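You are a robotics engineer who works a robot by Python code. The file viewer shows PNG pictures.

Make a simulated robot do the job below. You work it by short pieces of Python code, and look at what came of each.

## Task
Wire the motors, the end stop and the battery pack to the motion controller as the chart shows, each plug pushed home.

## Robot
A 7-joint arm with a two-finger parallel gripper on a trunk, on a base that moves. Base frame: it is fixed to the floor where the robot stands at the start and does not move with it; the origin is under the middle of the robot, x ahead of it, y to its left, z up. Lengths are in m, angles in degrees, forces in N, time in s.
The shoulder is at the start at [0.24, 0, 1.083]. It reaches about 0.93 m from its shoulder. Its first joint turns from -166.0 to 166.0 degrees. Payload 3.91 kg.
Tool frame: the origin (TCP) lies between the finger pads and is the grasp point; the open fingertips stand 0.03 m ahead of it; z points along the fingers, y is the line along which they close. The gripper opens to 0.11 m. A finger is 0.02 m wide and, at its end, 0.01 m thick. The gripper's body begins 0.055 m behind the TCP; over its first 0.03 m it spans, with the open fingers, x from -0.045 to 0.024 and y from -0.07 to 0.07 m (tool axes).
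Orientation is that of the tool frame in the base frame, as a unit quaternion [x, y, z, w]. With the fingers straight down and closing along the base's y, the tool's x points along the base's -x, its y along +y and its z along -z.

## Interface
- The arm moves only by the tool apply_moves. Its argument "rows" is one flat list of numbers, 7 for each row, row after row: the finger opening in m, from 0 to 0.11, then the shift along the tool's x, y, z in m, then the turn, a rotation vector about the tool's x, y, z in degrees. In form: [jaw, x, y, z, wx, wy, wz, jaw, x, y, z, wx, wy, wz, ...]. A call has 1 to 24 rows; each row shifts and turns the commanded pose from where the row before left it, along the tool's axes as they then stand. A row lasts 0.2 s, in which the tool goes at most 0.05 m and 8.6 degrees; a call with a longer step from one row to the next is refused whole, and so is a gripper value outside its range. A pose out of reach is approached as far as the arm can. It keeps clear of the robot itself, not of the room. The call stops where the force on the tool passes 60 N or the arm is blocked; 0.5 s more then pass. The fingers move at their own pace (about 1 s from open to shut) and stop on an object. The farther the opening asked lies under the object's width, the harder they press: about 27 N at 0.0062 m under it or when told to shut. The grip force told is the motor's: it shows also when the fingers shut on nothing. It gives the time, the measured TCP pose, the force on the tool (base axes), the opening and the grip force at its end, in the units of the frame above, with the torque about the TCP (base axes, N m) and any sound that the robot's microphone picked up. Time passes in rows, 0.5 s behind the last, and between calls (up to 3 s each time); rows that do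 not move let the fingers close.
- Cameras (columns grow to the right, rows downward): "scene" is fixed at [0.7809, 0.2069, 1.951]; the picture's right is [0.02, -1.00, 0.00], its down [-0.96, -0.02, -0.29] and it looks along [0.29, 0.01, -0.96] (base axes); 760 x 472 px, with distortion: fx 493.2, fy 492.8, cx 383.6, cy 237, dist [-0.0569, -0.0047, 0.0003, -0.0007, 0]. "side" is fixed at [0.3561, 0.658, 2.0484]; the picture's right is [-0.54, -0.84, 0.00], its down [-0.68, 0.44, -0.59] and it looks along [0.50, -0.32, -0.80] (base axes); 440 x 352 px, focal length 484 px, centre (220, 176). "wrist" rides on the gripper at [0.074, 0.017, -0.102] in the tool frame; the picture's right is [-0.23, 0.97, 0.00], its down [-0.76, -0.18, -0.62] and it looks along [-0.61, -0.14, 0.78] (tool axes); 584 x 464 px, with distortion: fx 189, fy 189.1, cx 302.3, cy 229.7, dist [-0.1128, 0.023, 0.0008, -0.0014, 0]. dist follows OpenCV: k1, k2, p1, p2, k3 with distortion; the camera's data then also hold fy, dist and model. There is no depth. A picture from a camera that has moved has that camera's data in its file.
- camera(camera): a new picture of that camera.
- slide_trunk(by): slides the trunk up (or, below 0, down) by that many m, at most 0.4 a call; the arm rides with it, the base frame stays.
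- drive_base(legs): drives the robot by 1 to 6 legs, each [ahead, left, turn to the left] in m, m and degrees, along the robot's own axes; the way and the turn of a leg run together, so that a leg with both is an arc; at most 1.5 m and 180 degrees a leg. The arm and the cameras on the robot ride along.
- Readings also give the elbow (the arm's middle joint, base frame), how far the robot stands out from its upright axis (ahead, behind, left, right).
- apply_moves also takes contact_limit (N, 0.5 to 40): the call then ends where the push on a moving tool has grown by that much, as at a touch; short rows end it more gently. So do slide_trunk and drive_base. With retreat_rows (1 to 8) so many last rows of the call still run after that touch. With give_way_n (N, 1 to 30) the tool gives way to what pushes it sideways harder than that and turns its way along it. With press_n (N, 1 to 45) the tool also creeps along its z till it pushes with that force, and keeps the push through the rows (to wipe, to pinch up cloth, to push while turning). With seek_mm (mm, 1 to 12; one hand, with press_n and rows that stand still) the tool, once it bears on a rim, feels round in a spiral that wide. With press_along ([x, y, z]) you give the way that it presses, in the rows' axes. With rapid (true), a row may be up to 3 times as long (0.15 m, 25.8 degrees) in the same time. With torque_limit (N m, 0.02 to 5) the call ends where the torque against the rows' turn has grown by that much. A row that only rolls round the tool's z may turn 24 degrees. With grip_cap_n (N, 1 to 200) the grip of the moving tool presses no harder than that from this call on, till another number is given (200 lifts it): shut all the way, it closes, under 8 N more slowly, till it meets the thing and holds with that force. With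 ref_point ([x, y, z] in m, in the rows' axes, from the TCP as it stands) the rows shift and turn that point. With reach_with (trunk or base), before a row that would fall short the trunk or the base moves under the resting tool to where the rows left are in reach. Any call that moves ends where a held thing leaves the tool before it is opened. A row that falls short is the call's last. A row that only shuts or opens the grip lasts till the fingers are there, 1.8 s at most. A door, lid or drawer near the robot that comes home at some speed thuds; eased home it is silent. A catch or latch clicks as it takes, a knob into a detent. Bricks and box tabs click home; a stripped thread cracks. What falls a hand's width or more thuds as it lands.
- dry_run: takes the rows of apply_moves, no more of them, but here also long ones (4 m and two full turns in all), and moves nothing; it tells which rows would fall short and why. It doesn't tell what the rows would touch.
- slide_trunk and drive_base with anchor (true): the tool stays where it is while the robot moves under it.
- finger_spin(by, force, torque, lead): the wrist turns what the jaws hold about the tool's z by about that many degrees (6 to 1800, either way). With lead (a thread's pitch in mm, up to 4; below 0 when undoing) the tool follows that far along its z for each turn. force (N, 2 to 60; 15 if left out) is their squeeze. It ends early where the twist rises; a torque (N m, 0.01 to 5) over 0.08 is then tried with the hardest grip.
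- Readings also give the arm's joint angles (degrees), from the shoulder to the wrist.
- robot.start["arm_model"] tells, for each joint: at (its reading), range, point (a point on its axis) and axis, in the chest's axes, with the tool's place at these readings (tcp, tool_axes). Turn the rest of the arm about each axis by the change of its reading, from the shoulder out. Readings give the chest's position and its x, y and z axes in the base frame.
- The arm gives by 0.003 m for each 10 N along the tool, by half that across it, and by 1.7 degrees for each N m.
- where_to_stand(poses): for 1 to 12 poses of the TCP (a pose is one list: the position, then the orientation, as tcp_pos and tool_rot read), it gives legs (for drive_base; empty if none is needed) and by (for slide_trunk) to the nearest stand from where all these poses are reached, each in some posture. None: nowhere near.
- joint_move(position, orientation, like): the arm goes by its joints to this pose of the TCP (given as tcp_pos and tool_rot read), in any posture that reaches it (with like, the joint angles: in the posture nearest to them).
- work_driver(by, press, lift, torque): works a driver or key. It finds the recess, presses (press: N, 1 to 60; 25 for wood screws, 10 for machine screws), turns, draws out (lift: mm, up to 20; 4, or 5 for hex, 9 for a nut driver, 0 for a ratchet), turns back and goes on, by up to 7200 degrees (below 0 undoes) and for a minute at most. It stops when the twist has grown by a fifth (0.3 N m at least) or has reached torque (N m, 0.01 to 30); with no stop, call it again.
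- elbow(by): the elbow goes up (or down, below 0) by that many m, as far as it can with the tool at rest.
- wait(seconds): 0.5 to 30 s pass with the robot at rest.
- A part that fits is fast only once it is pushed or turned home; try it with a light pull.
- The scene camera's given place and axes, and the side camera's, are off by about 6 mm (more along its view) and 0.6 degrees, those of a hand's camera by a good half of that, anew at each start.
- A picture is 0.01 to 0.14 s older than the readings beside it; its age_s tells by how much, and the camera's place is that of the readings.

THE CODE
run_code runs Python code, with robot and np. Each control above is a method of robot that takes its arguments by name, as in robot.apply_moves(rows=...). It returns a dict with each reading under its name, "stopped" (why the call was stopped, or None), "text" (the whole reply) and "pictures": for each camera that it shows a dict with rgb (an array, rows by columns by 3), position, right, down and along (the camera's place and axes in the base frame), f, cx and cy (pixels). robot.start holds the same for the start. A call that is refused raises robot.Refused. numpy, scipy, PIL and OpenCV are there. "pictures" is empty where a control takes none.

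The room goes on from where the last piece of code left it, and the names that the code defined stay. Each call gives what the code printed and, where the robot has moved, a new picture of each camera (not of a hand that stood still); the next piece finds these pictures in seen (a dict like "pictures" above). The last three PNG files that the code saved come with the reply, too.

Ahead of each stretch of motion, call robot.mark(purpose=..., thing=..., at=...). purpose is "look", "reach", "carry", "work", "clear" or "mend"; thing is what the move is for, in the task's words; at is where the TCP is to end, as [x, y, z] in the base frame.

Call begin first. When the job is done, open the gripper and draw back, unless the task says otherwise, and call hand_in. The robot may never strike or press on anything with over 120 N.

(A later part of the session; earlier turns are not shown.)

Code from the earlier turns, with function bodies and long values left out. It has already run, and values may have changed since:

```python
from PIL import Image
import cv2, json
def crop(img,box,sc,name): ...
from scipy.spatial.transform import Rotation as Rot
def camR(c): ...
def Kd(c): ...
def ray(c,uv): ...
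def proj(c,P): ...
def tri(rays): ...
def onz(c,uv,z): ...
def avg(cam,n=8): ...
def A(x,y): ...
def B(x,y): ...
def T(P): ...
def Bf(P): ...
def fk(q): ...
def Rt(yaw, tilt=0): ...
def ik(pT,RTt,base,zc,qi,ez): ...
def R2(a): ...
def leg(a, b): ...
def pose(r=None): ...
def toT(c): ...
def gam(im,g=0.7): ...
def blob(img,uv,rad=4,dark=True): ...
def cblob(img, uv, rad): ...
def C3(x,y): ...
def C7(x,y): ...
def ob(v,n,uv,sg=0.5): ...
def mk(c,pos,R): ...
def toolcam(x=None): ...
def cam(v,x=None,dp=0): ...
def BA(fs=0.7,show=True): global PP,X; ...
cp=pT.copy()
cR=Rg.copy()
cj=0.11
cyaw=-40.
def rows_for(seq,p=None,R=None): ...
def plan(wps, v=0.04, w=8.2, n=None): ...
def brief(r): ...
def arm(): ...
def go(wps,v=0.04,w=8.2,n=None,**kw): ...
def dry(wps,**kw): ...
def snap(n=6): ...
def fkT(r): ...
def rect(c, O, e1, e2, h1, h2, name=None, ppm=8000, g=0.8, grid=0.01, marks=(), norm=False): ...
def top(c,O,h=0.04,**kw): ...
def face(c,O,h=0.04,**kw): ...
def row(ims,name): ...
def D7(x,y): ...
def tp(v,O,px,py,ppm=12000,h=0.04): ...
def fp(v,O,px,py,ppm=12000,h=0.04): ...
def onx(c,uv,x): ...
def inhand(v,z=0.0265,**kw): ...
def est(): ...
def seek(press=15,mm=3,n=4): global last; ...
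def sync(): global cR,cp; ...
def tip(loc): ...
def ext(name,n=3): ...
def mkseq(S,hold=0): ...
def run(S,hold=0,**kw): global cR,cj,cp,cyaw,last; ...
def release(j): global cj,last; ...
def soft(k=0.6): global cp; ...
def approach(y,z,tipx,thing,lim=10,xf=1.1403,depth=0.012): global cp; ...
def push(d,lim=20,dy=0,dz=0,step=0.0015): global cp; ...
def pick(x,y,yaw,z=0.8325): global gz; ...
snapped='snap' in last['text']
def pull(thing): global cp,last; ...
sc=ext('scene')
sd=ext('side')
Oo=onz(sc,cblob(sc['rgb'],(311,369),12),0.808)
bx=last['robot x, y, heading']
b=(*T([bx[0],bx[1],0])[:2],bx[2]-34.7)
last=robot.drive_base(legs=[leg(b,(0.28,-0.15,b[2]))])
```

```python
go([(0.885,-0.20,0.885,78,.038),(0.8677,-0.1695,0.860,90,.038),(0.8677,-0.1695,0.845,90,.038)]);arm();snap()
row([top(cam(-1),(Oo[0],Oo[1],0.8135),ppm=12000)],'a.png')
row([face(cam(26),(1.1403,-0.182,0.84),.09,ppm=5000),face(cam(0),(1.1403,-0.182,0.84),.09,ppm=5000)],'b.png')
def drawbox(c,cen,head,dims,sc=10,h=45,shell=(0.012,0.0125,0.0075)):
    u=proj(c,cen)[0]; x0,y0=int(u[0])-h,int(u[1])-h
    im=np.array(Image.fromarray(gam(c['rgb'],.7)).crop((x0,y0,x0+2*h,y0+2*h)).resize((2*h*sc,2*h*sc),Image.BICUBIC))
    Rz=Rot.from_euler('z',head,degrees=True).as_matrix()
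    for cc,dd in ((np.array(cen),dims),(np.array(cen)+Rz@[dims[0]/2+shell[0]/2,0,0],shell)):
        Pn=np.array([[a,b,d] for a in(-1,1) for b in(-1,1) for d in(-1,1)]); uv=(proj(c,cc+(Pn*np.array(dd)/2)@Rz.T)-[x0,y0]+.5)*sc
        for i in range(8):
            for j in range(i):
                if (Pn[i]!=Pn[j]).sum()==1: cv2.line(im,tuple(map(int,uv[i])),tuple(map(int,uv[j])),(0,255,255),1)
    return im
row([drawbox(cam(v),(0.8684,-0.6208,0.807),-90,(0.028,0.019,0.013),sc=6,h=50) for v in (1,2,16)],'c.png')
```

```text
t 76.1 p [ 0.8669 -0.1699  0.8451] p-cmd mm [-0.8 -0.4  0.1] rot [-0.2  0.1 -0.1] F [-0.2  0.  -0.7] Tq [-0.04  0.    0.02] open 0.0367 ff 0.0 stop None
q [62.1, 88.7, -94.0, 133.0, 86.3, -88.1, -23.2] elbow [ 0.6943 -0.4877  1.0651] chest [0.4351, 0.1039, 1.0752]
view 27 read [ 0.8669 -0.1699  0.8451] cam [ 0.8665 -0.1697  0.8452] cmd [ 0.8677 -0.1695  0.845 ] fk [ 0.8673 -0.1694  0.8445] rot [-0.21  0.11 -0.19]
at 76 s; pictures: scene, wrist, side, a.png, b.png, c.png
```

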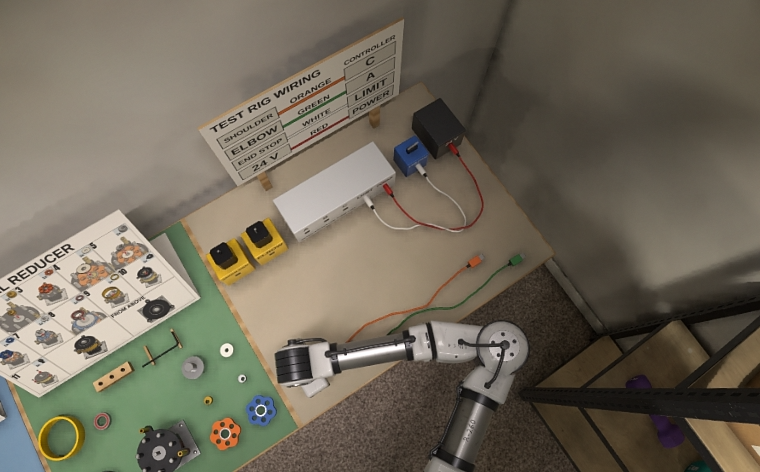

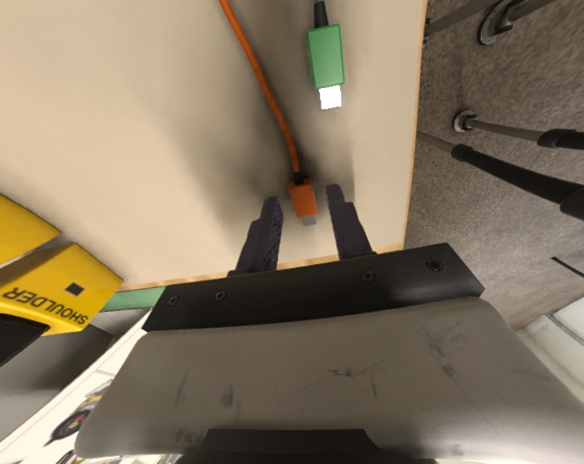

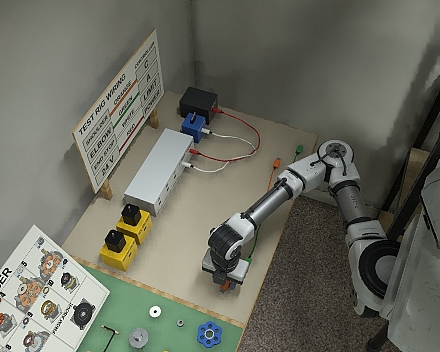

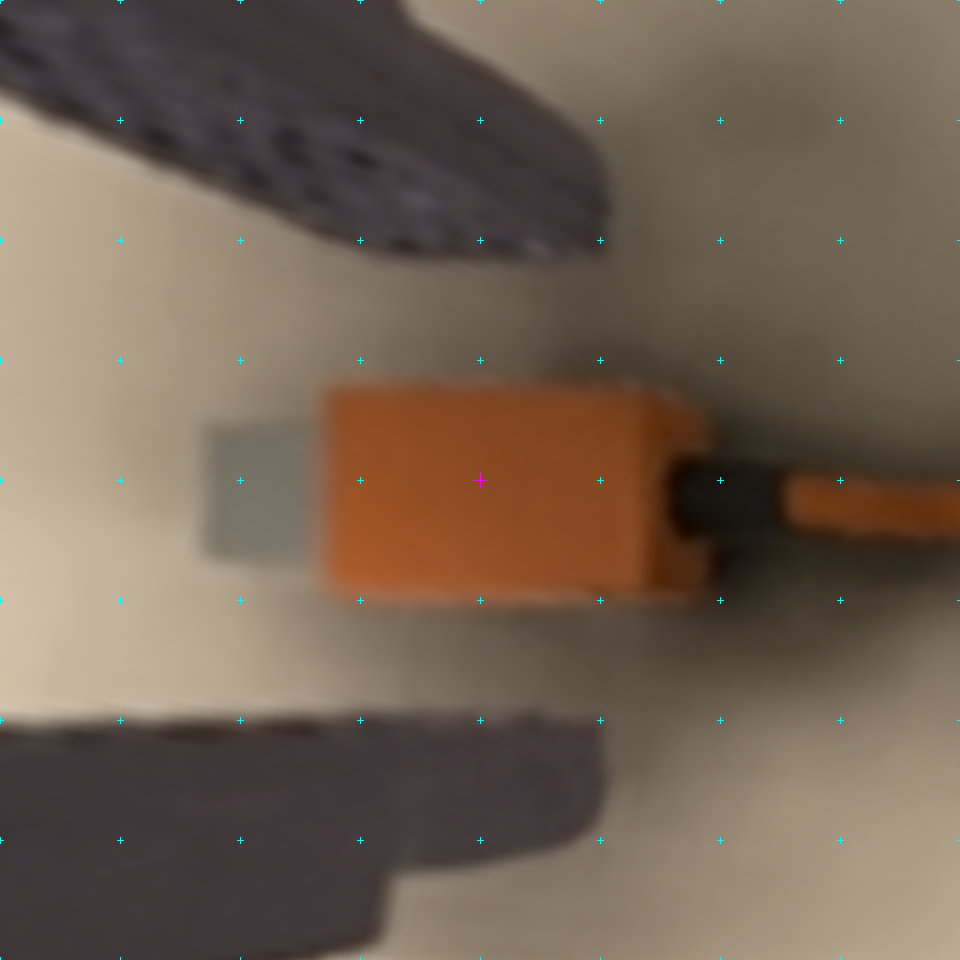

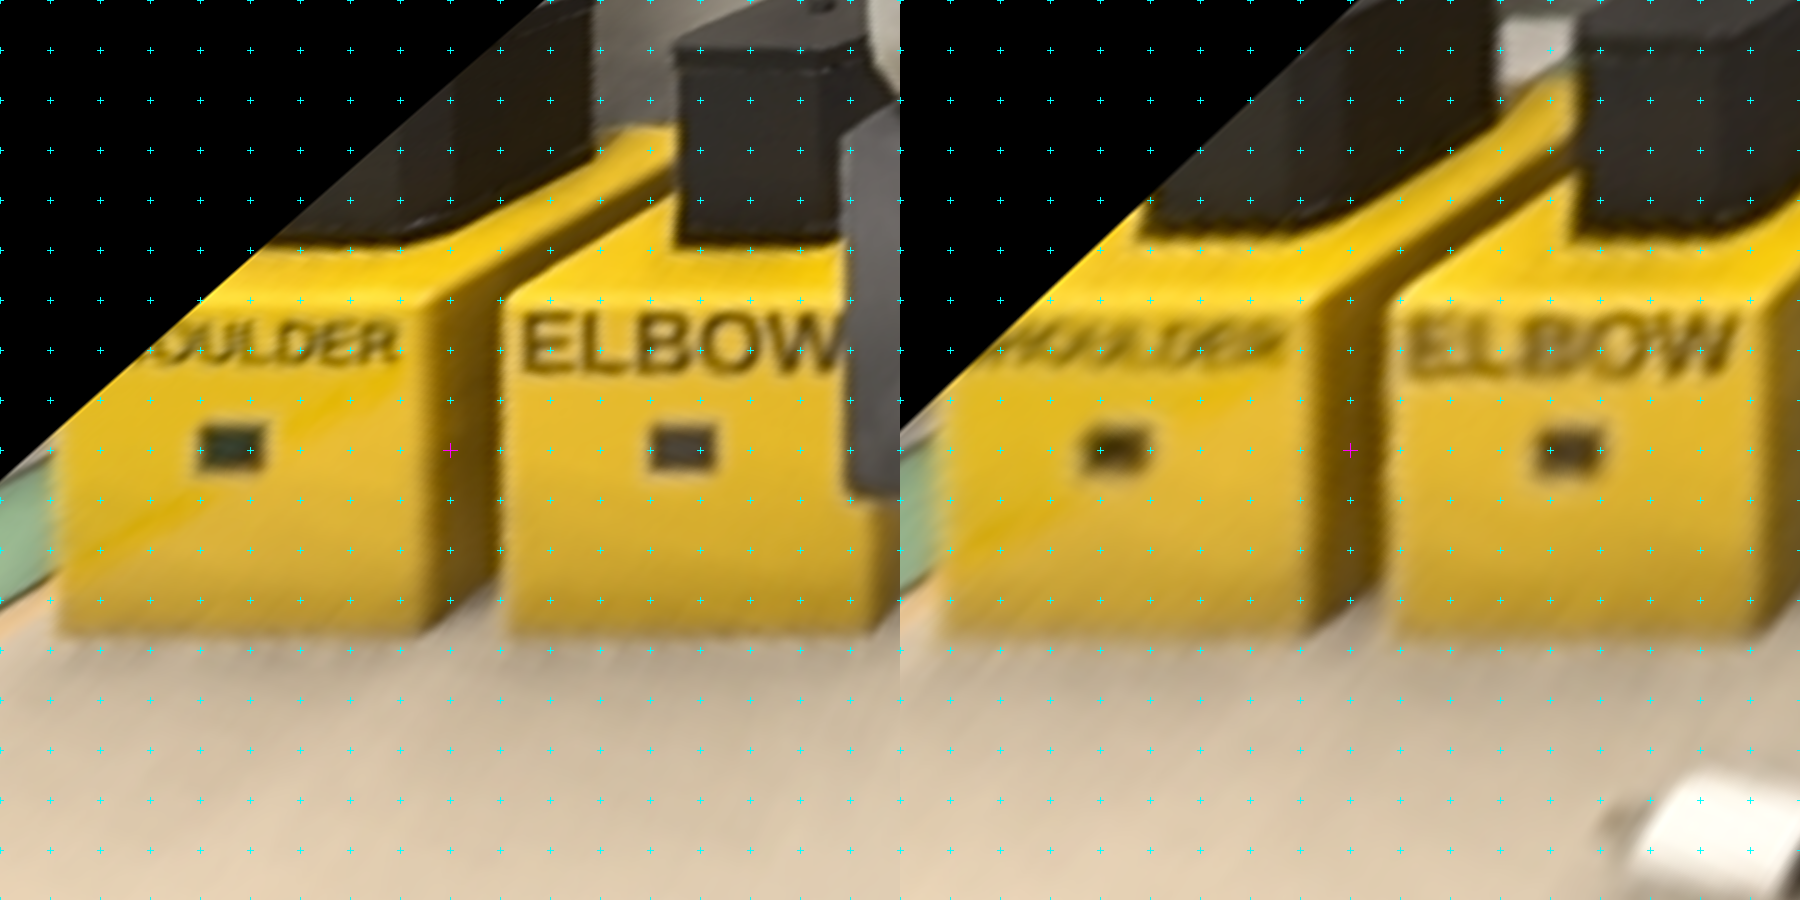

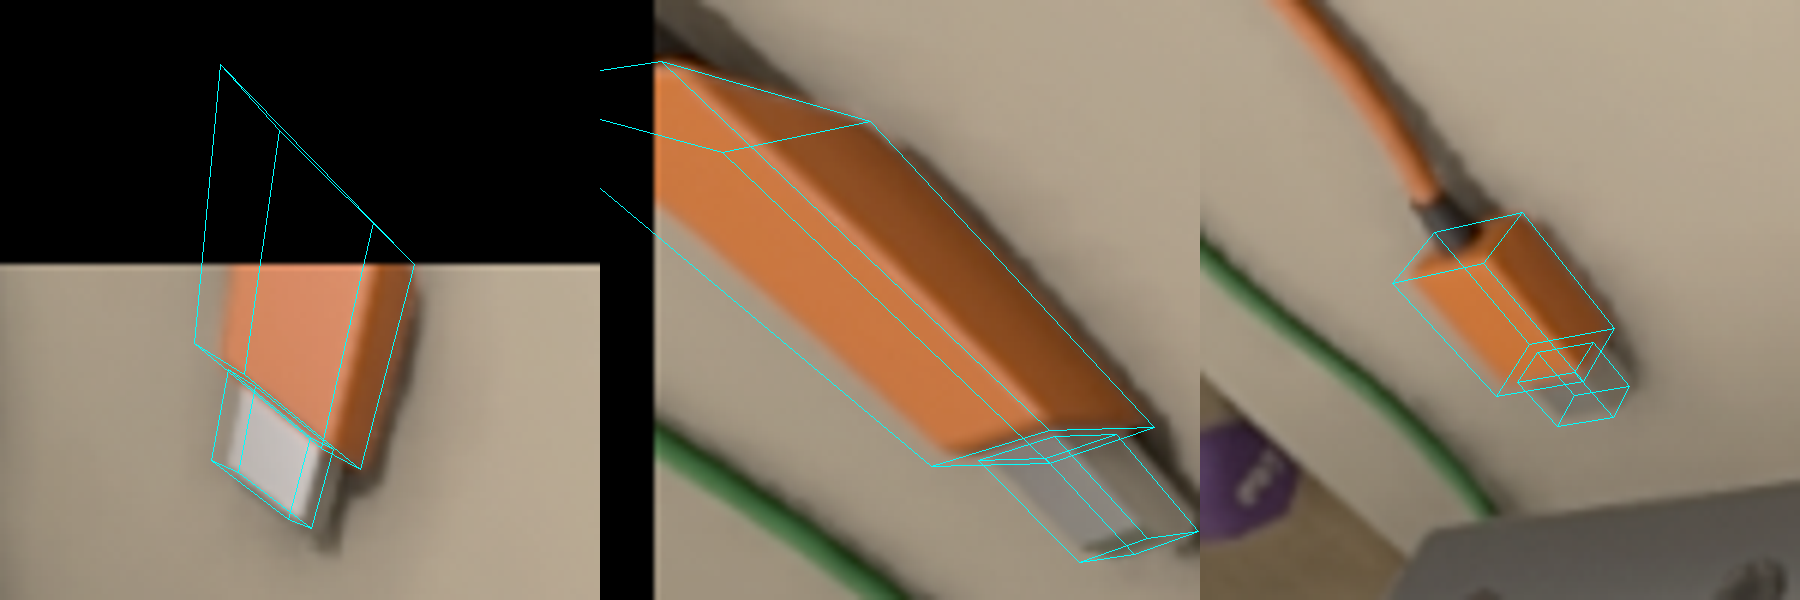

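```python
print('shaft tip',tri([ray(cam(0),C3(1434,812)),ray(cam(26),(526,328)),ray(cam('sc'),A(300,915)),ray(cam('sd'),B(346,935))]))
print('shaft tip sho',tri([ray(cam('sc'),A(153,1003)),ray(cam('sd'),B(264,1070))]))
row([drawbox(cam(v),(1.18,-0.228,0.892),0,(0.042,0.042,0.044),sc=6,h=50,shell=(1e-4,1e-4,1e-4)) for v in (0,26,'sd')],'a.png')
row([drawbox(cam(v),(0.8692,-0.6202,0.8065),-90,(0.028,0.018,0.012),sc=6,h=50,shell=(.012,.012,.008)) for v in (1,2,16)],'c.png')
face(cam(11),(1.1403,-0.372,0.84),.03,ppm=14000,g=.5,name='b.png');
```

```text
shaft tip (array([ 1.175 , -0.2271,  0.9341]), [np.float64(0.0014678839103115327), np.float64(0.000718105430158897), np.float64(0.0008937046822046693), np.float64(0.0002029450433323931)])
shaft tip sho (array([ 1.1763, -0.1375,  0.9311]), [np.float64(0.00041299900062638604), np.float64(0.0004129990006264784)])
at 76 s; pictures: a.png, c.png, b.png
```

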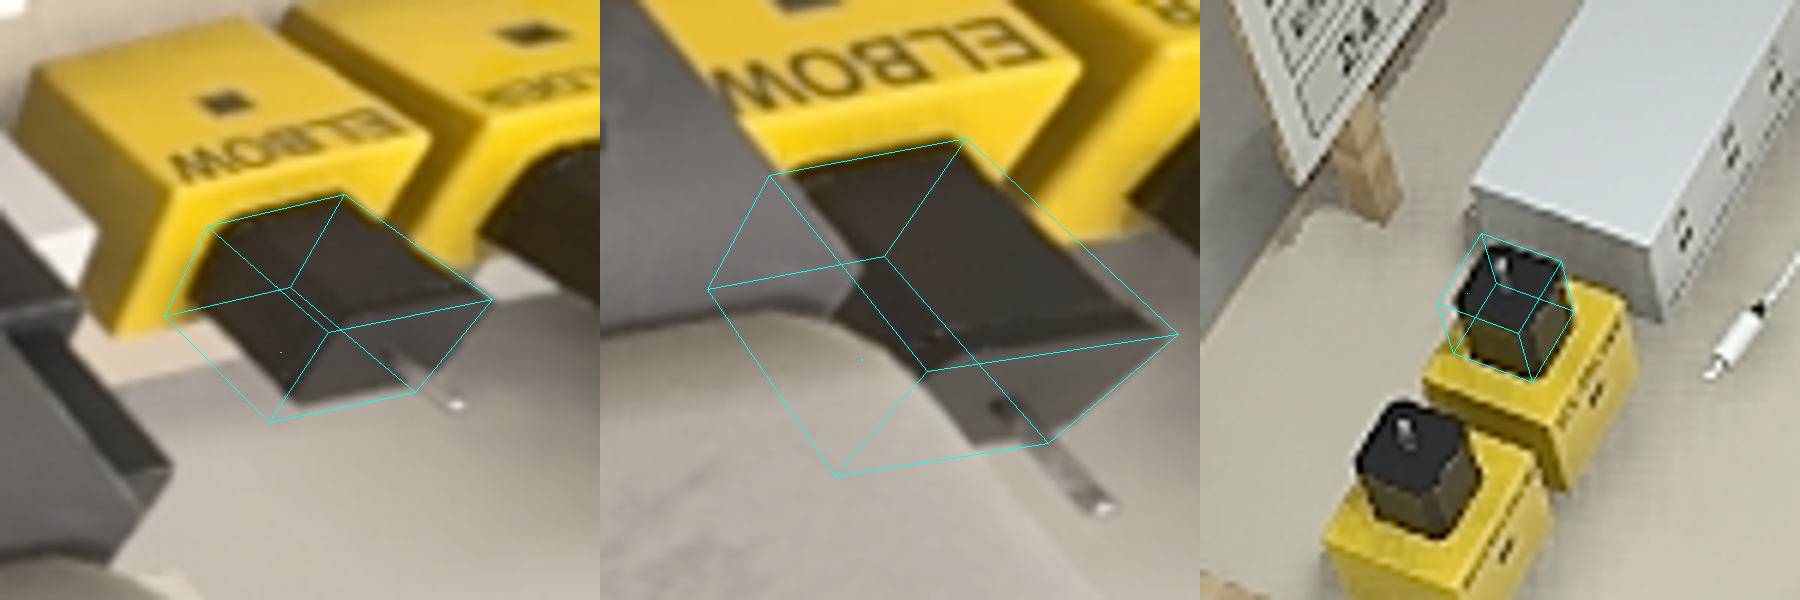

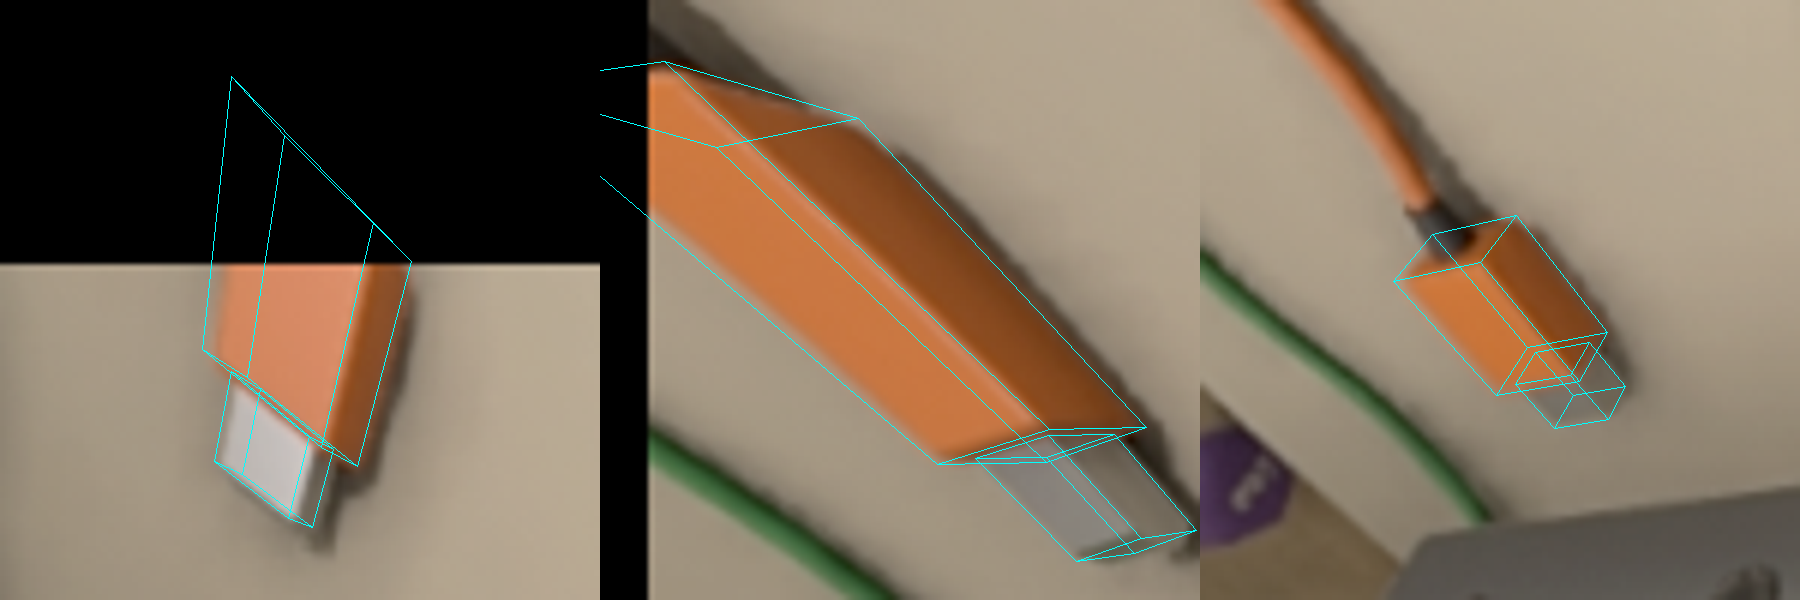

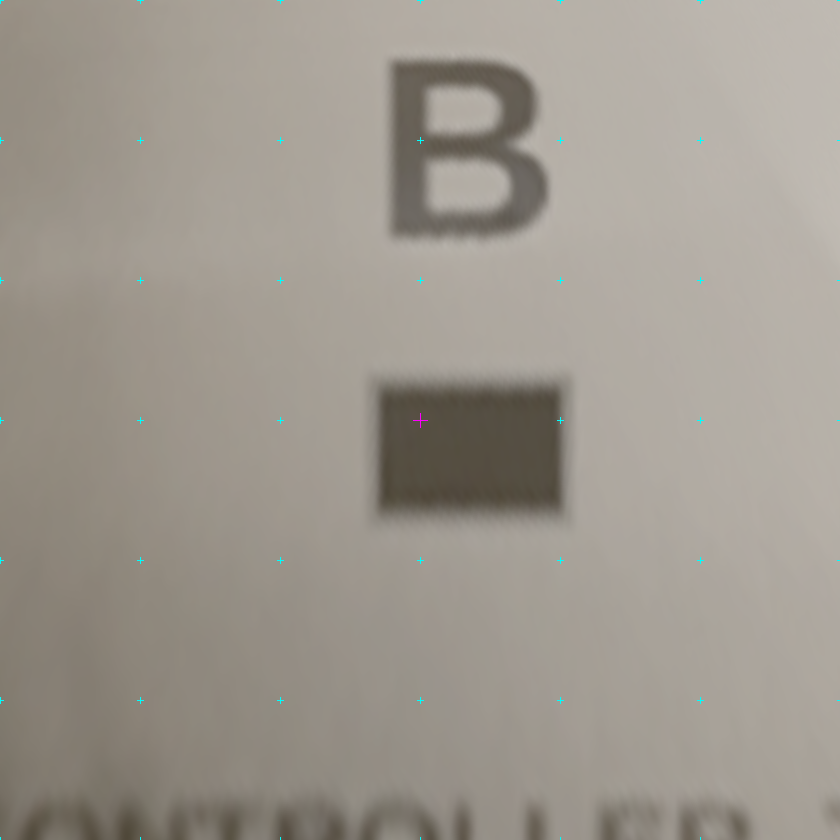

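```python
TILT=0
def mkseq(S,hold=0,nb=6):
    E=Rot.from_matrix(cR@Rt(cyaw,TILT).T).as_rotvec(); n=len(S); seq=[]
    for i,a in enumerate(S):
        k=1-np.clip((i+1-hold)/max(min(n-hold,nb),1),0,1)
        seq.append((np.array(a[:3]),Rot.from_rotvec(E*k).as_matrix()@Rt(a[3],TILT),a[4]))
    return seq
def run(S,hold=0,nb=6,**kw):
    global cp,cR,cj,cyaw,last
    seq=mkseq(S,hold,nb); rows=rows_for(seq)
    if len(S)>3:
        t=robot.dry_run(rows=rows)['text']
        if 'every row' not in t: raise Exception(t)
    last=robot.apply_moves(rows=rows,**kw); cp,cR,cj=seq[-1]; cp=cp.copy(); cyaw=S[-1][3]; brief(last); return last
def pick(x,y,yaw,z=0.8325):
    global gz
    soft(.8); j=cj
    S=plan([(x,y,z,yaw,j)],v=0.01,n=3)
    run(np.vstack([S,[x,y,z,yaw,0]]),nb=3); gz=est()[0][2]; print('grasp',est()[0]); snap()
TILT=10
pick(0.8667,-0.1684-0.0068,90,z=0.8335)
if 0.014<last['opening']<0.02:
    soft(.4); zt=gz+0.034
    robot.mark(purpose='carry',thing='orange cable plug to the shoulder motor',at=Bf([1.12,-0.1375,zt]).tolist())
    go([(0.878,-0.176,0.860,84,0),(0.97,-0.158,0.872,42,0),(1.05,-0.138,0.870,8,0),(1.093,-0.134,zt,0,0)]);arm();snap()
    Ob=np.array([1.1403,-0.1375,0.840])
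    face(cam(-1),Ob,name='a.png',ppm=12000,g=.7)
    row([inhand(-2),inhand(-1)],'b.png')
```

```text
t 78.3 p [ 0.8675 -0.1767  0.8353] p-cmd mm [ 0.8 -1.5  1.8] rot [ 0.2 -0.1 -0.1] F [ 1.4 -1.5  3. ] Tq [-0.   -0.04 -0.01] open 0.017 ff 27.4 stop None
grasp [ 0.8678 -0.1762  0.8352]
view 28 read [ 0.8675 -0.1767  0.8353] cam [ 0.8682 -0.1758  0.8361] cmd [ 0.8667 -0.1752  0.8335] fk [ 0.8678 -0.1761  0.8342] rot [ 0.15 -0.14 -0.19]
t 81.4 p [ 1.0923 -0.1322  0.8675] p-cmd mm [-0.7  1.8 -1.7] rot [ 0.3  0.1 -0.1] F [-0.2 -0.5  0.2] Tq [0. 0. 0.] open 0.017 ff 27.0 stop None
q [39.0, 86.6, -88.6, 94.3, 79.1, -85.3, 51.3] elbow [ 0.8016 -0.3915  1.0616] chest [0.4355, 0.1027, 1.0822]
view 29 read [ 1.0923 -0.1322  0.8675] cam [ 1.0911 -0.1329  0.8678] cmd [ 1.093  -0.134   0.8692] fk [ 1.0915 -0.1341  0.8681] rot [ 0.1   0.06 -0.11]
at 81 s; pictures: scene, wrist, side, a.png, b.png
```

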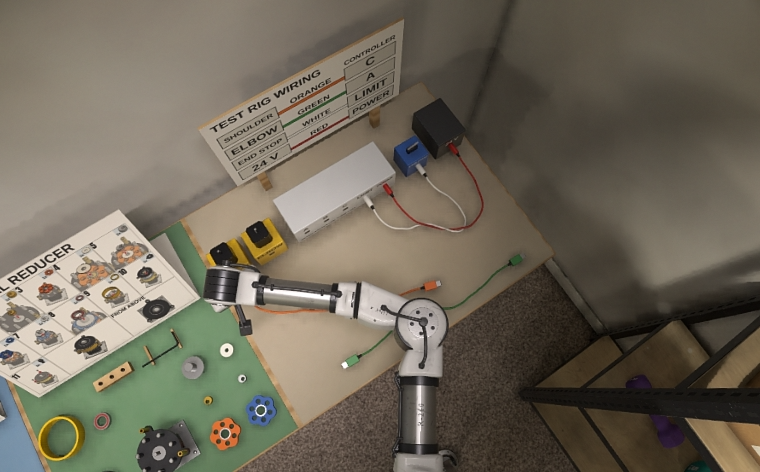

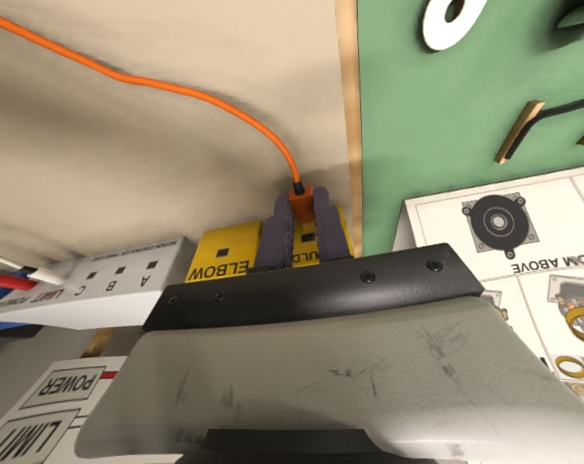

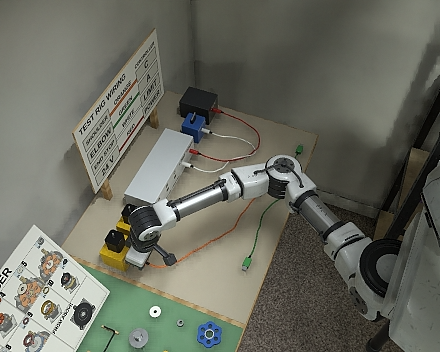

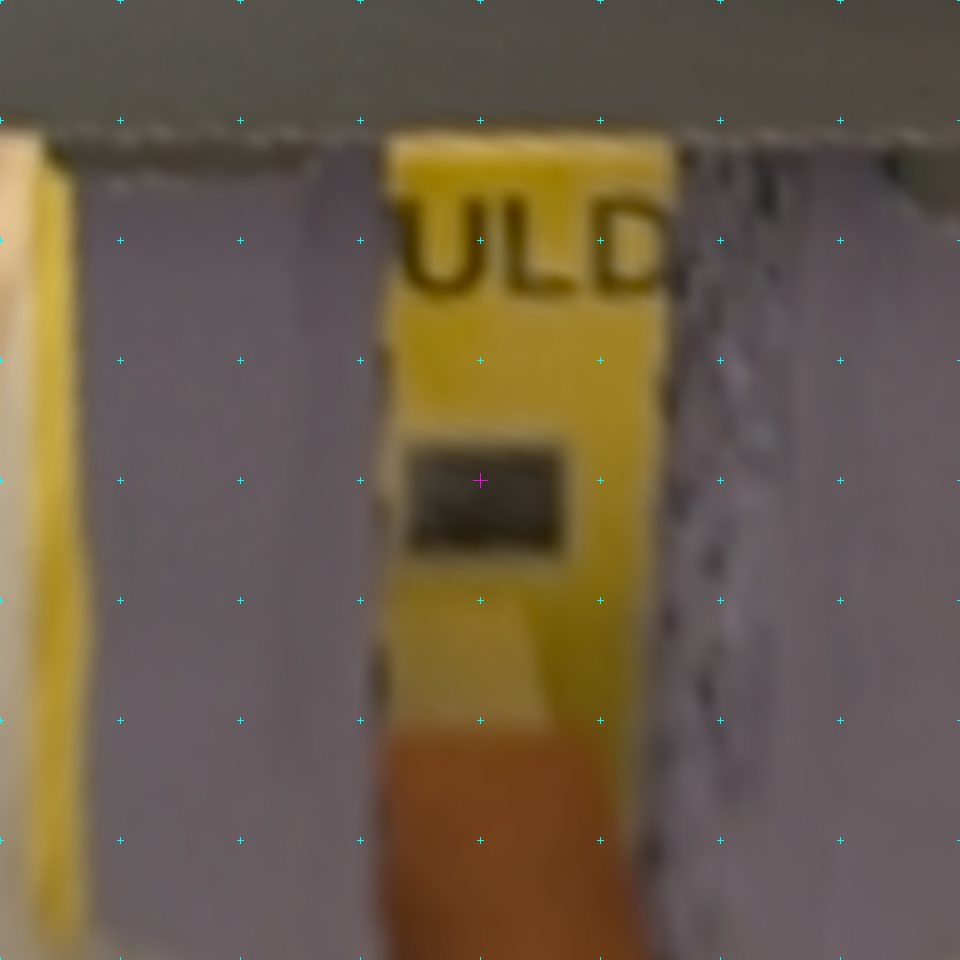

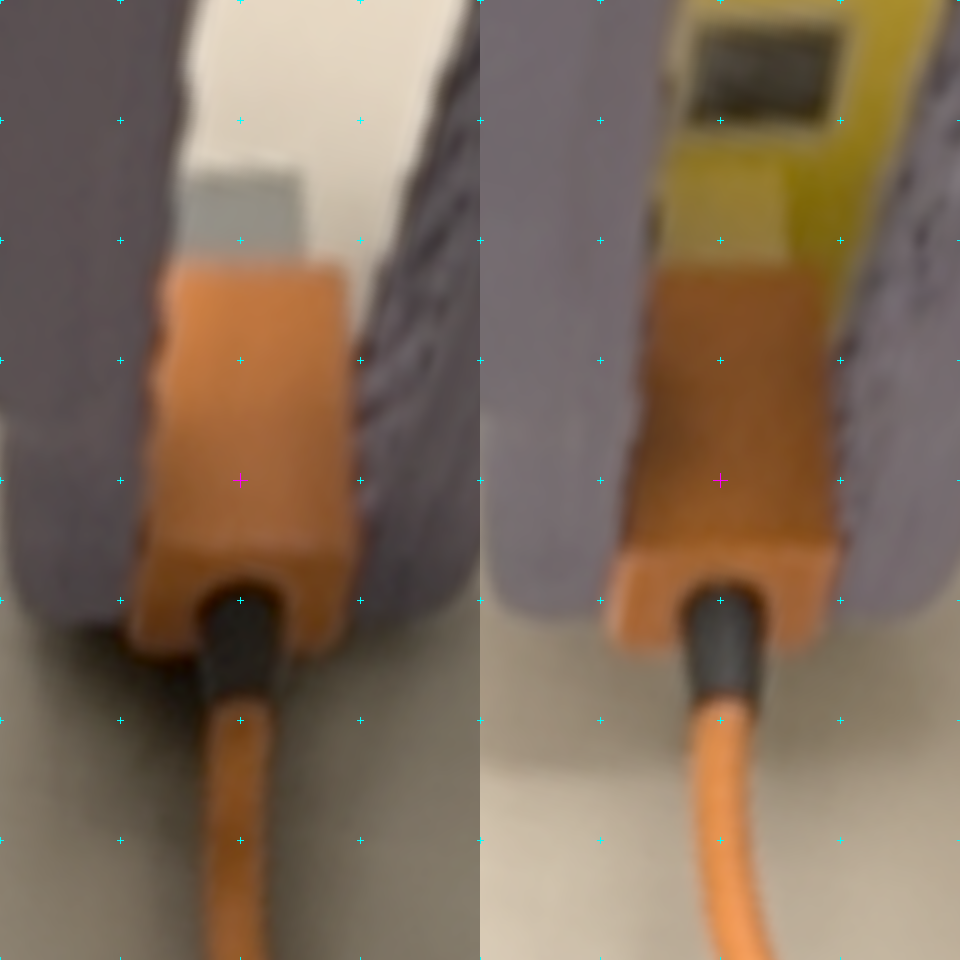

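```python
approach(-0.1383,0.8690,0.0338,'orange cable plug into the shoulder motor',lim=16,xf=1.1395,depth=0.012)
snapped='snap' in last['text']
snap(); row([inhand(-2),inhand(-1)],'a.png')
```

```text
t 82.2 p [ 1.1003 -0.1384  0.8685] p-cmd mm [ 0.6 -0.1 -0.5] rot [ 0.1 -0.1 -0.1] F [ 0.7  0.3 -0.8] Tq [ 0.   -0.01  0.02] open 0.017 ff 27.2 stop None
pre [ 1.0995 -0.1387  0.8685]
t 85.0 p [ 1.1173 -0.1381  0.8691] p-cmd mm [-4.3  0.2  0.1] rot [-0.   1.  -0.1] F [-15.8  -2.1  -2.1] Tq [ 0.    0.37 -0.05] open 0.017 ff 27.3 stop None
   > heard: snap
est [ 1.117  -0.138   0.8686] depth mm 11.3
view 30 read [ 1.1173 -0.1381  0.8691] cam [ 1.1169 -0.1378  0.8682] cmd [ 1.1215 -0.1383  0.869 ] fk [ 1.1168 -0.1381  0.8685] rot [-0.01  0.99  0.  ]
at 85 s; pictures: scene, wrist, side, a.png
```

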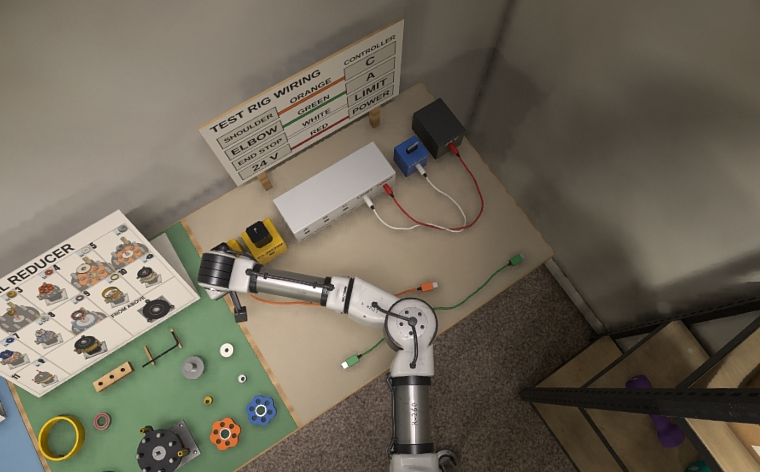

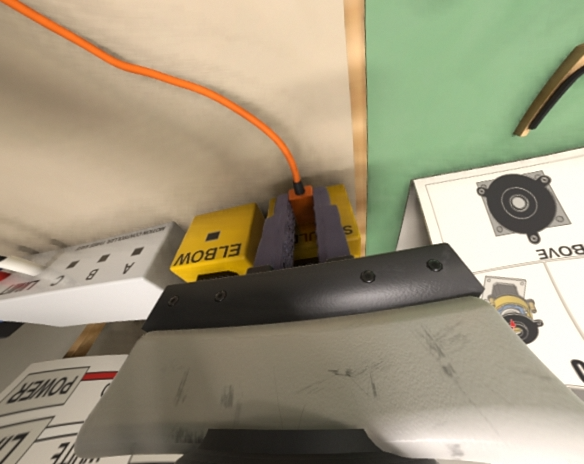

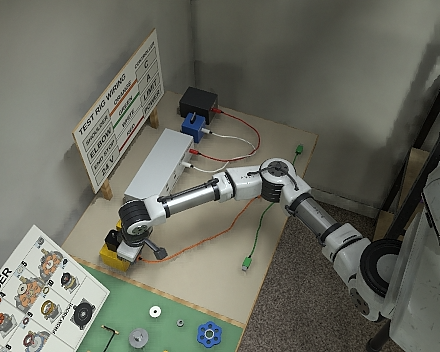

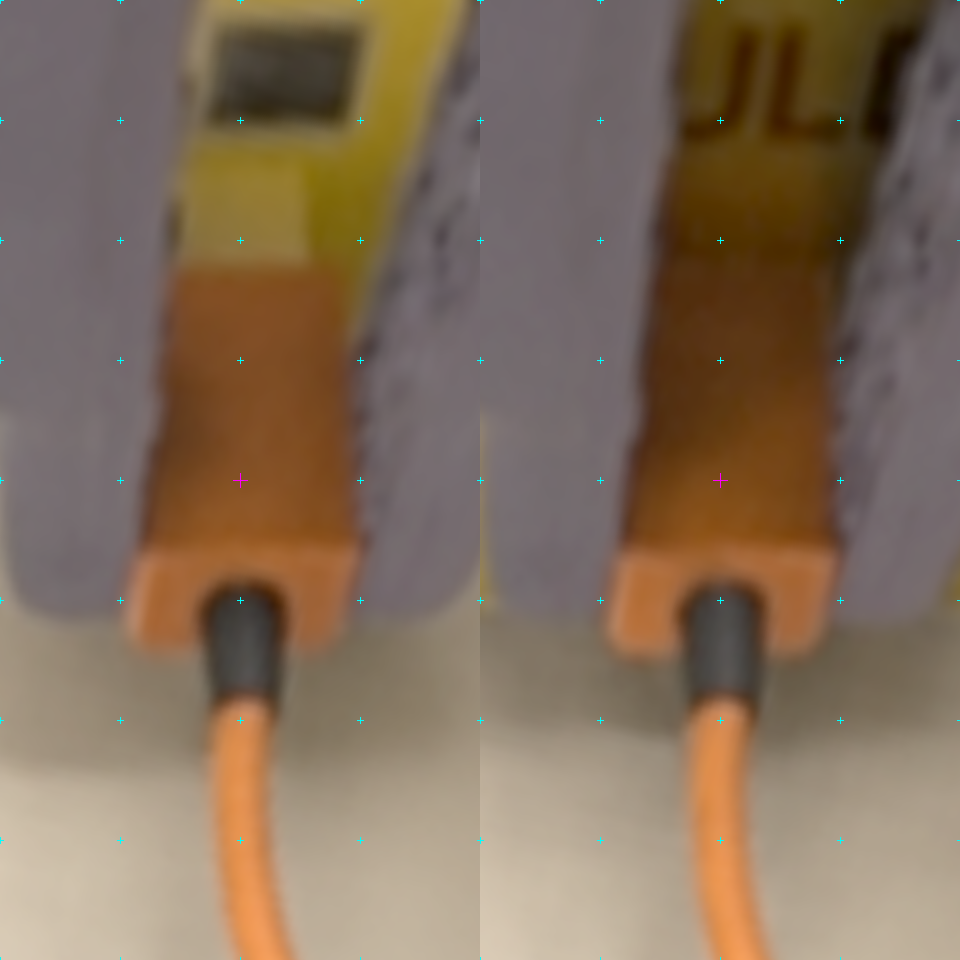

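```python
def pull(thing):
    global last,cp
    robot.mark(purpose='work',thing=thing+': light pull',at=last['tcp_pos'])
    a=T(last['tcp_pos']); F=T(last['force']); f0=max(-F[0],0); d0=f0*0.00025
    p0=cp.copy(); S=[(p0[0]-d0-0.0005*i,p0[1],p0[2],0,0) for i in range(4)]
    run(S,contact_limit=float(2.5+f0))
    d=T(last['tcp_pos'])-a; print('pulled mm',np.round(d*1e3,1)); return d[0]
pull('orange cable plug in the shoulder motor')
sc=ext('scene');sd=ext('side')
Oo=onz(sc,cblob(sc['rgb'],(427,287),12),0.808);print(Oo)
row([top(sc,Oo,.06,ppm=6000),top(sd,Oo,.06,ppm=6000)],'a.png')
```

```text
t 86.0 p [ 1.1169 -0.1381  0.8687] p-cmd mm [ 0.8  0.2 -0.3] rot [ 0.1  0.2 -0. ] F [-0.1 -0.  -3.3] Tq [-0.01  0.09  0.04] open 0.017 ff 26.6 stop None
pulled mm [-0.4  0.  -0.4]
[ 0.8815 -0.4878  0.808 ]
at 86 s; pictures: scene, wrist, side, a.png
```

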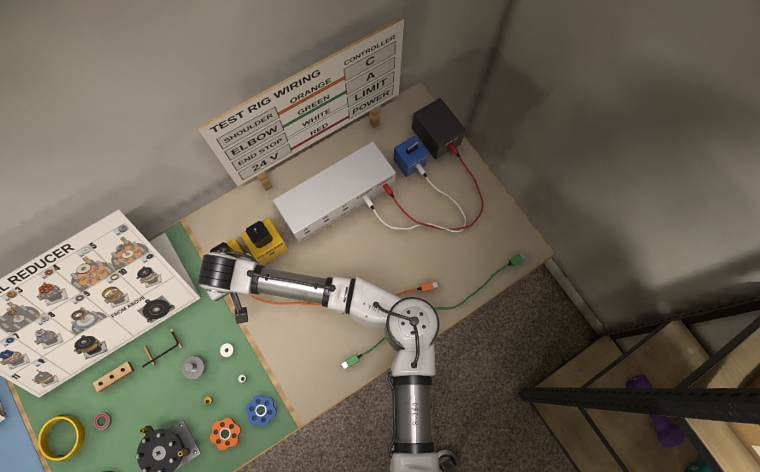

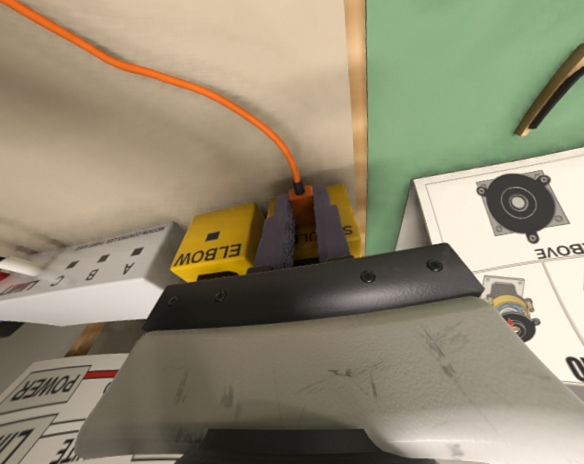

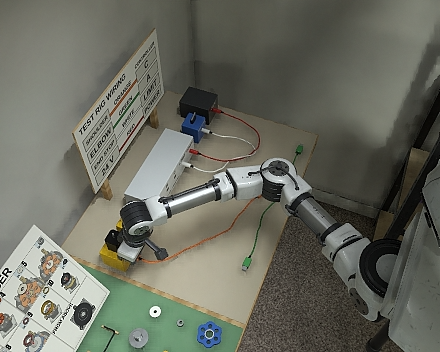

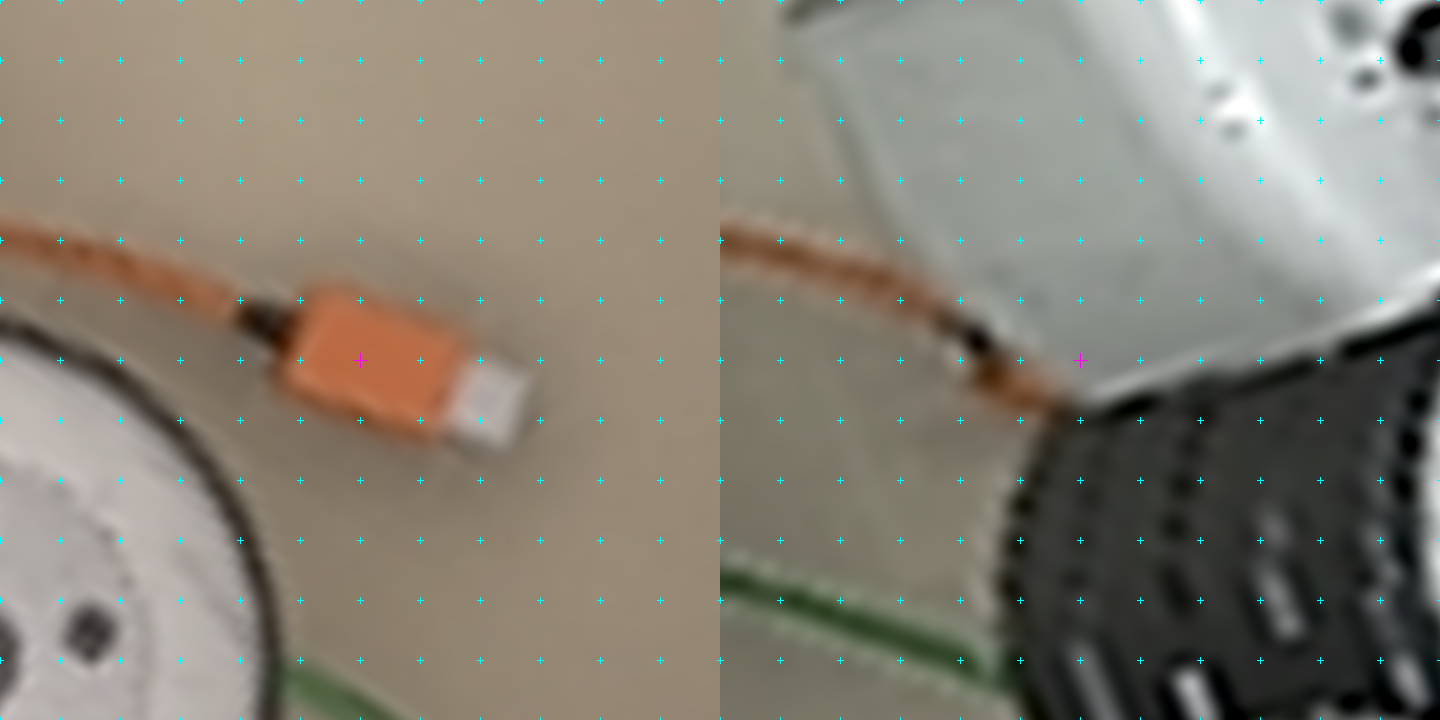

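```python
a=T(last['tcp_pos']);p0=cp.copy()
run([(p0[0]-0.0004*(i+1),p0[1],p0[2],0,0) for i in range(3)],contact_limit=2.5); d=T(last['tcp_pos'])-a;print(d)
if d[0]>-0.0005:
    robot.mark(purpose='clear',thing='orange cable plug in the shoulder motor',at=Bf([1.107,-0.139,0.896]).tolist())
    release(0.032); snap()
    robot.mark(purpose='reach',thing='orange cable plug for socket C',at=Bf([0.8817,-0.4876,0.833]).tolist())
    TILT=0
    S=plan([(1.107,-0.139,0.896,0,.032),(0.99,-0.33,0.90,-58,.038),(0.8817,-0.4876,0.861,-110,.038),(0.8817,-0.4876,0.845,-110,.038)])
    run(S,hold=2,nb=10);arm();snap()
    row([top(cam(-1),(0.881,-0.4895,0.8125),ppm=12000),inhand(-2)],'a.png')
```

```text
t 87.2 p [ 1.1169 -0.1382  0.8686] p-cmd mm [ 2.   0.1 -0.4] rot [0.2 0.1 0. ] F [-0.1  0.2 -2.6] Tq [-0.02  0.04  0.  ] open 0.017 ff 26.8 stop stopped in row 3: the force on the tool changed by as much as was asked; the commanded pose now lies on the row's line, as far along as the tool got
   > stopped in row 3: the force on the tool changed by as much as was asked; the commanded pose now lies on the row's line, as far along as the tool got
[-0.0001 -0.0001 -0.0001]
t 88.0 p [ 1.1172 -0.1378  0.8706] p-cmd mm [2.3 0.5 1.6] rot [0.2 0.1 0. ] F [ 0.   0.2 -0.3] Tq [-0.02  0.   -0.05] open 0.0318 ff 0.0 stop None
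   > mean force: [0.06, 0.03, -1.34]
sync [ 1.1174 -0.138   0.8704]
view 31 read [ 1.1172 -0.1378  0.8706] cam [ 1.1179 -0.1378  0.8706] cmd [ 1.1174 -0.138   0.8704] fk [ 1.1169 -0.1383  0.8702] rot [0. 0. 0.]
t 91.8 p [ 0.8805 -0.4872  0.8461] p-cmd mm [-1.2  0.4  1.1] rot [-0.1  0.3 -0.2] F [-0.3 -0.6  0.1] Tq [-0.01 -0.02  0.01] open 0.038 ff 0.1 stop None
q [90.1, 80.4, -87.3, 106.9, 81.5, -95.7, 122.0] elbow [ 0.5242 -0.5293  1.0208] chest [0.4352, 0.1044, 1.0805]
view 32 read [ 0.8805 -0.4872  0.8461] cam [ 0.8819 -0.4878  0.8454] cmd [ 0.8817 -0.4876  0.845 ] fk [ 0.882  -0.4869  0.8454] rot [-0.13  0.29 -0.18]
at 92 s; pictures: scene, wrist, side, a.png
```

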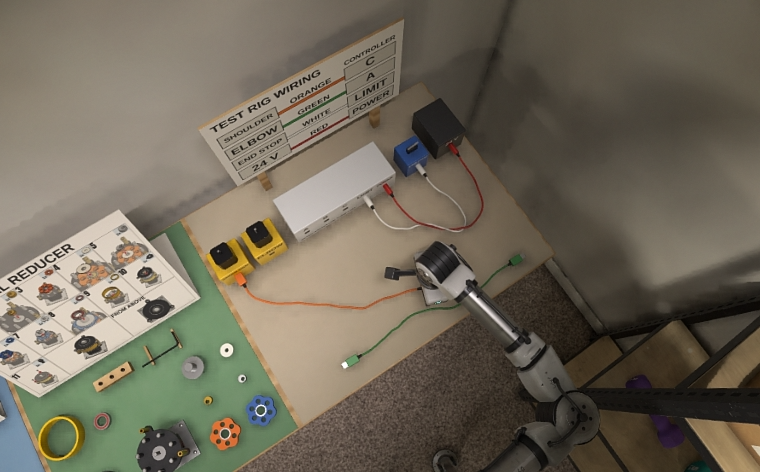

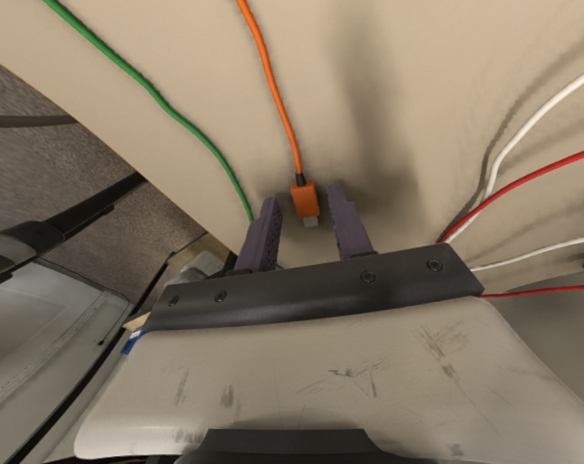

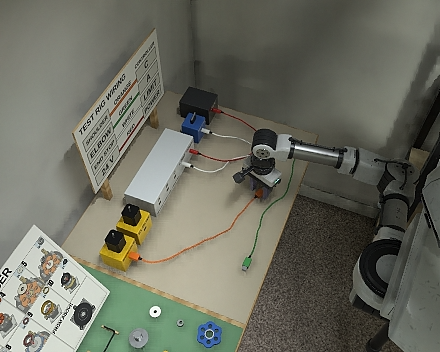

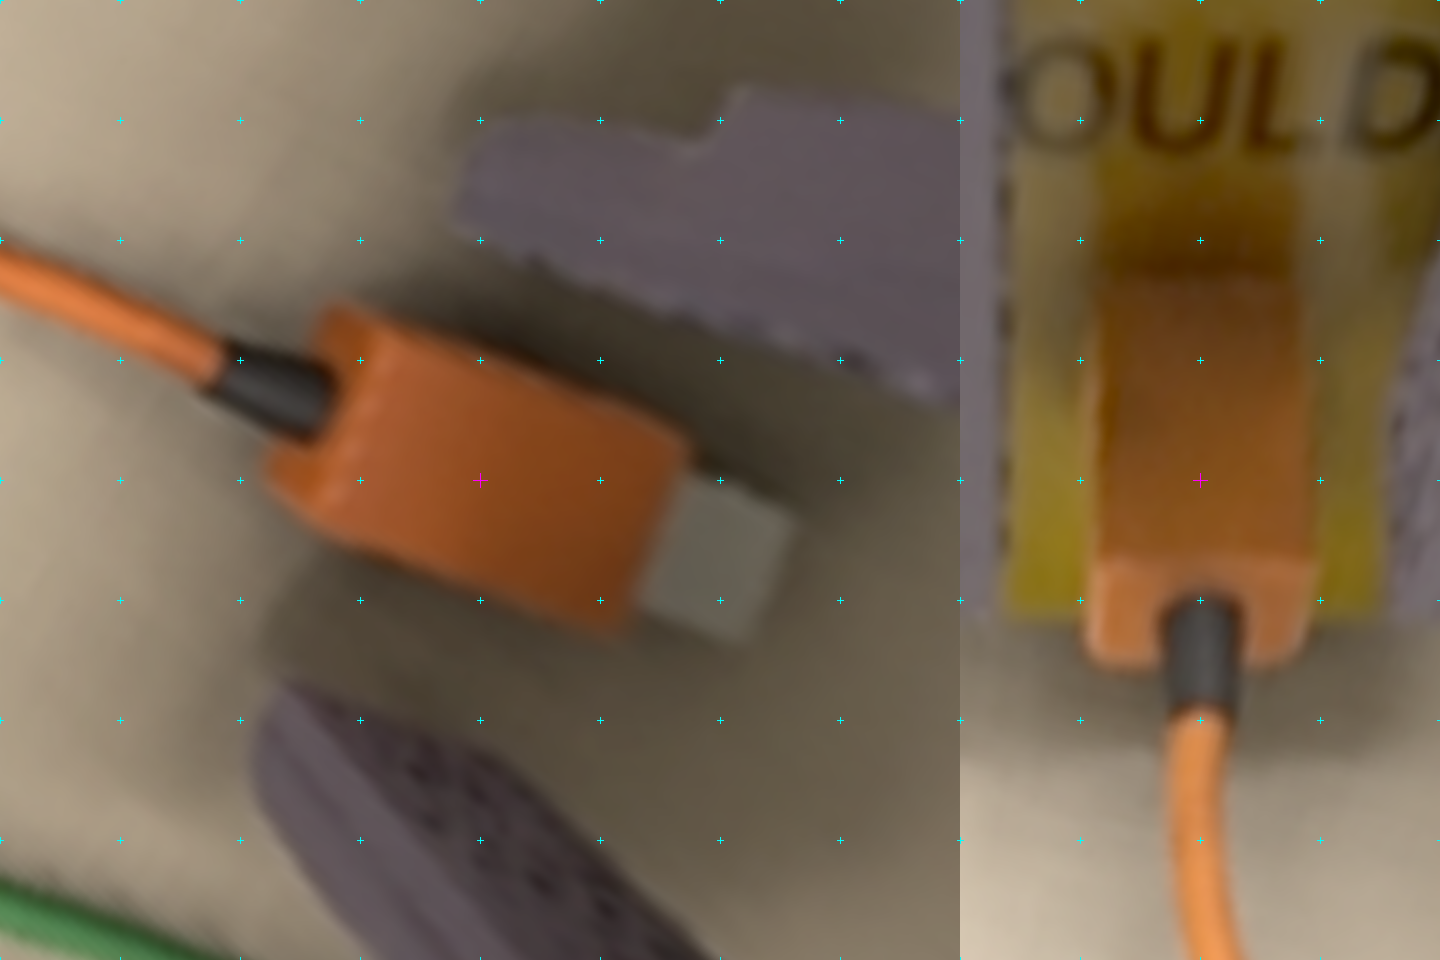

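```python
def pick(x,y,yaw,z=0.8325):
    global gz
    soft(.8); j=cj
    S=plan([(x,y,z,yaw,j)],v=0.01,n=3)
    run(np.vstack([S,[x,y,z,yaw,j],[x,y,z,yaw,0]]),nb=3); gz=est()[0][2]; print('grasp',est()[0]); snap()
pick(0.8815,-0.4895,-111.8)
if 0.014<last['opening']<0.02:
    soft(.4); zt=gz+0.0336
    robot.mark(purpose='carry',thing='orange cable plug to socket C',at=Bf([1.124,-0.428,zt]).tolist())
    go([(0.886,-0.485,0.860,-103,0),(0.95,-0.44,0.872,-52,0),(1.04,-0.422,0.870,-10,0),(1.097,-0.424,zt,0,0)]);arm();snap()
    Ob=np.array([1.140,-0.428,0.840])
    face(cam(-1),Ob,name='a.png',ppm=12000,g=.7)
    row([inhand(-2),inhand(-1)],'b.png')
```

```text
t 93.6 p [ 0.8811 -0.4886  0.8318] p-cmd mm [-0.4  0.9 -0.7] rot [-0.1  0.2  0. ] F [ 0.1 -0.8 -0.5] Tq [ 0.03 -0.01  0.02] open 0.0168 ff 27.0 stop None
   > mean force: [0.19, 0.1, -0.12]
grasp [ 0.8815 -0.4885  0.8324]
view 33 read [ 0.8811 -0.4886  0.8318] cam [ 0.8813 -0.4888  0.8326] cmd [ 0.8815 -0.4895  0.8325] fk [ 0.882  -0.4882  0.8328] rot [-0.16  0.35 -0.05]
t 97.0 p [ 1.0976 -0.4227  0.8663] p-cmd mm [0.6 1.3 0.3] rot [ 0.   0.  -0.3] F [ 0.1  0.2 -0.4] Tq [ 0.01  0.01 -0.05] open 0.0172 ff 27.2 stop None
q [53.6, 86.1, -86.3, 69.0, 84.9, -92.1, 11.0] elbow [ 0.7354 -0.4558  1.0606] chest [0.4346, 0.1029, 1.0822]
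view 34 read [ 1.0976 -0.4227  0.8663] cam [ 1.0966 -0.4215  0.8647] cmd [ 1.097 -0.424  0.866] fk [ 1.0963 -0.4229  0.8647] rot [-0.13  0.03 -0.16]
at 97 s; pictures: scene, wrist, side, a.png, b.png
```

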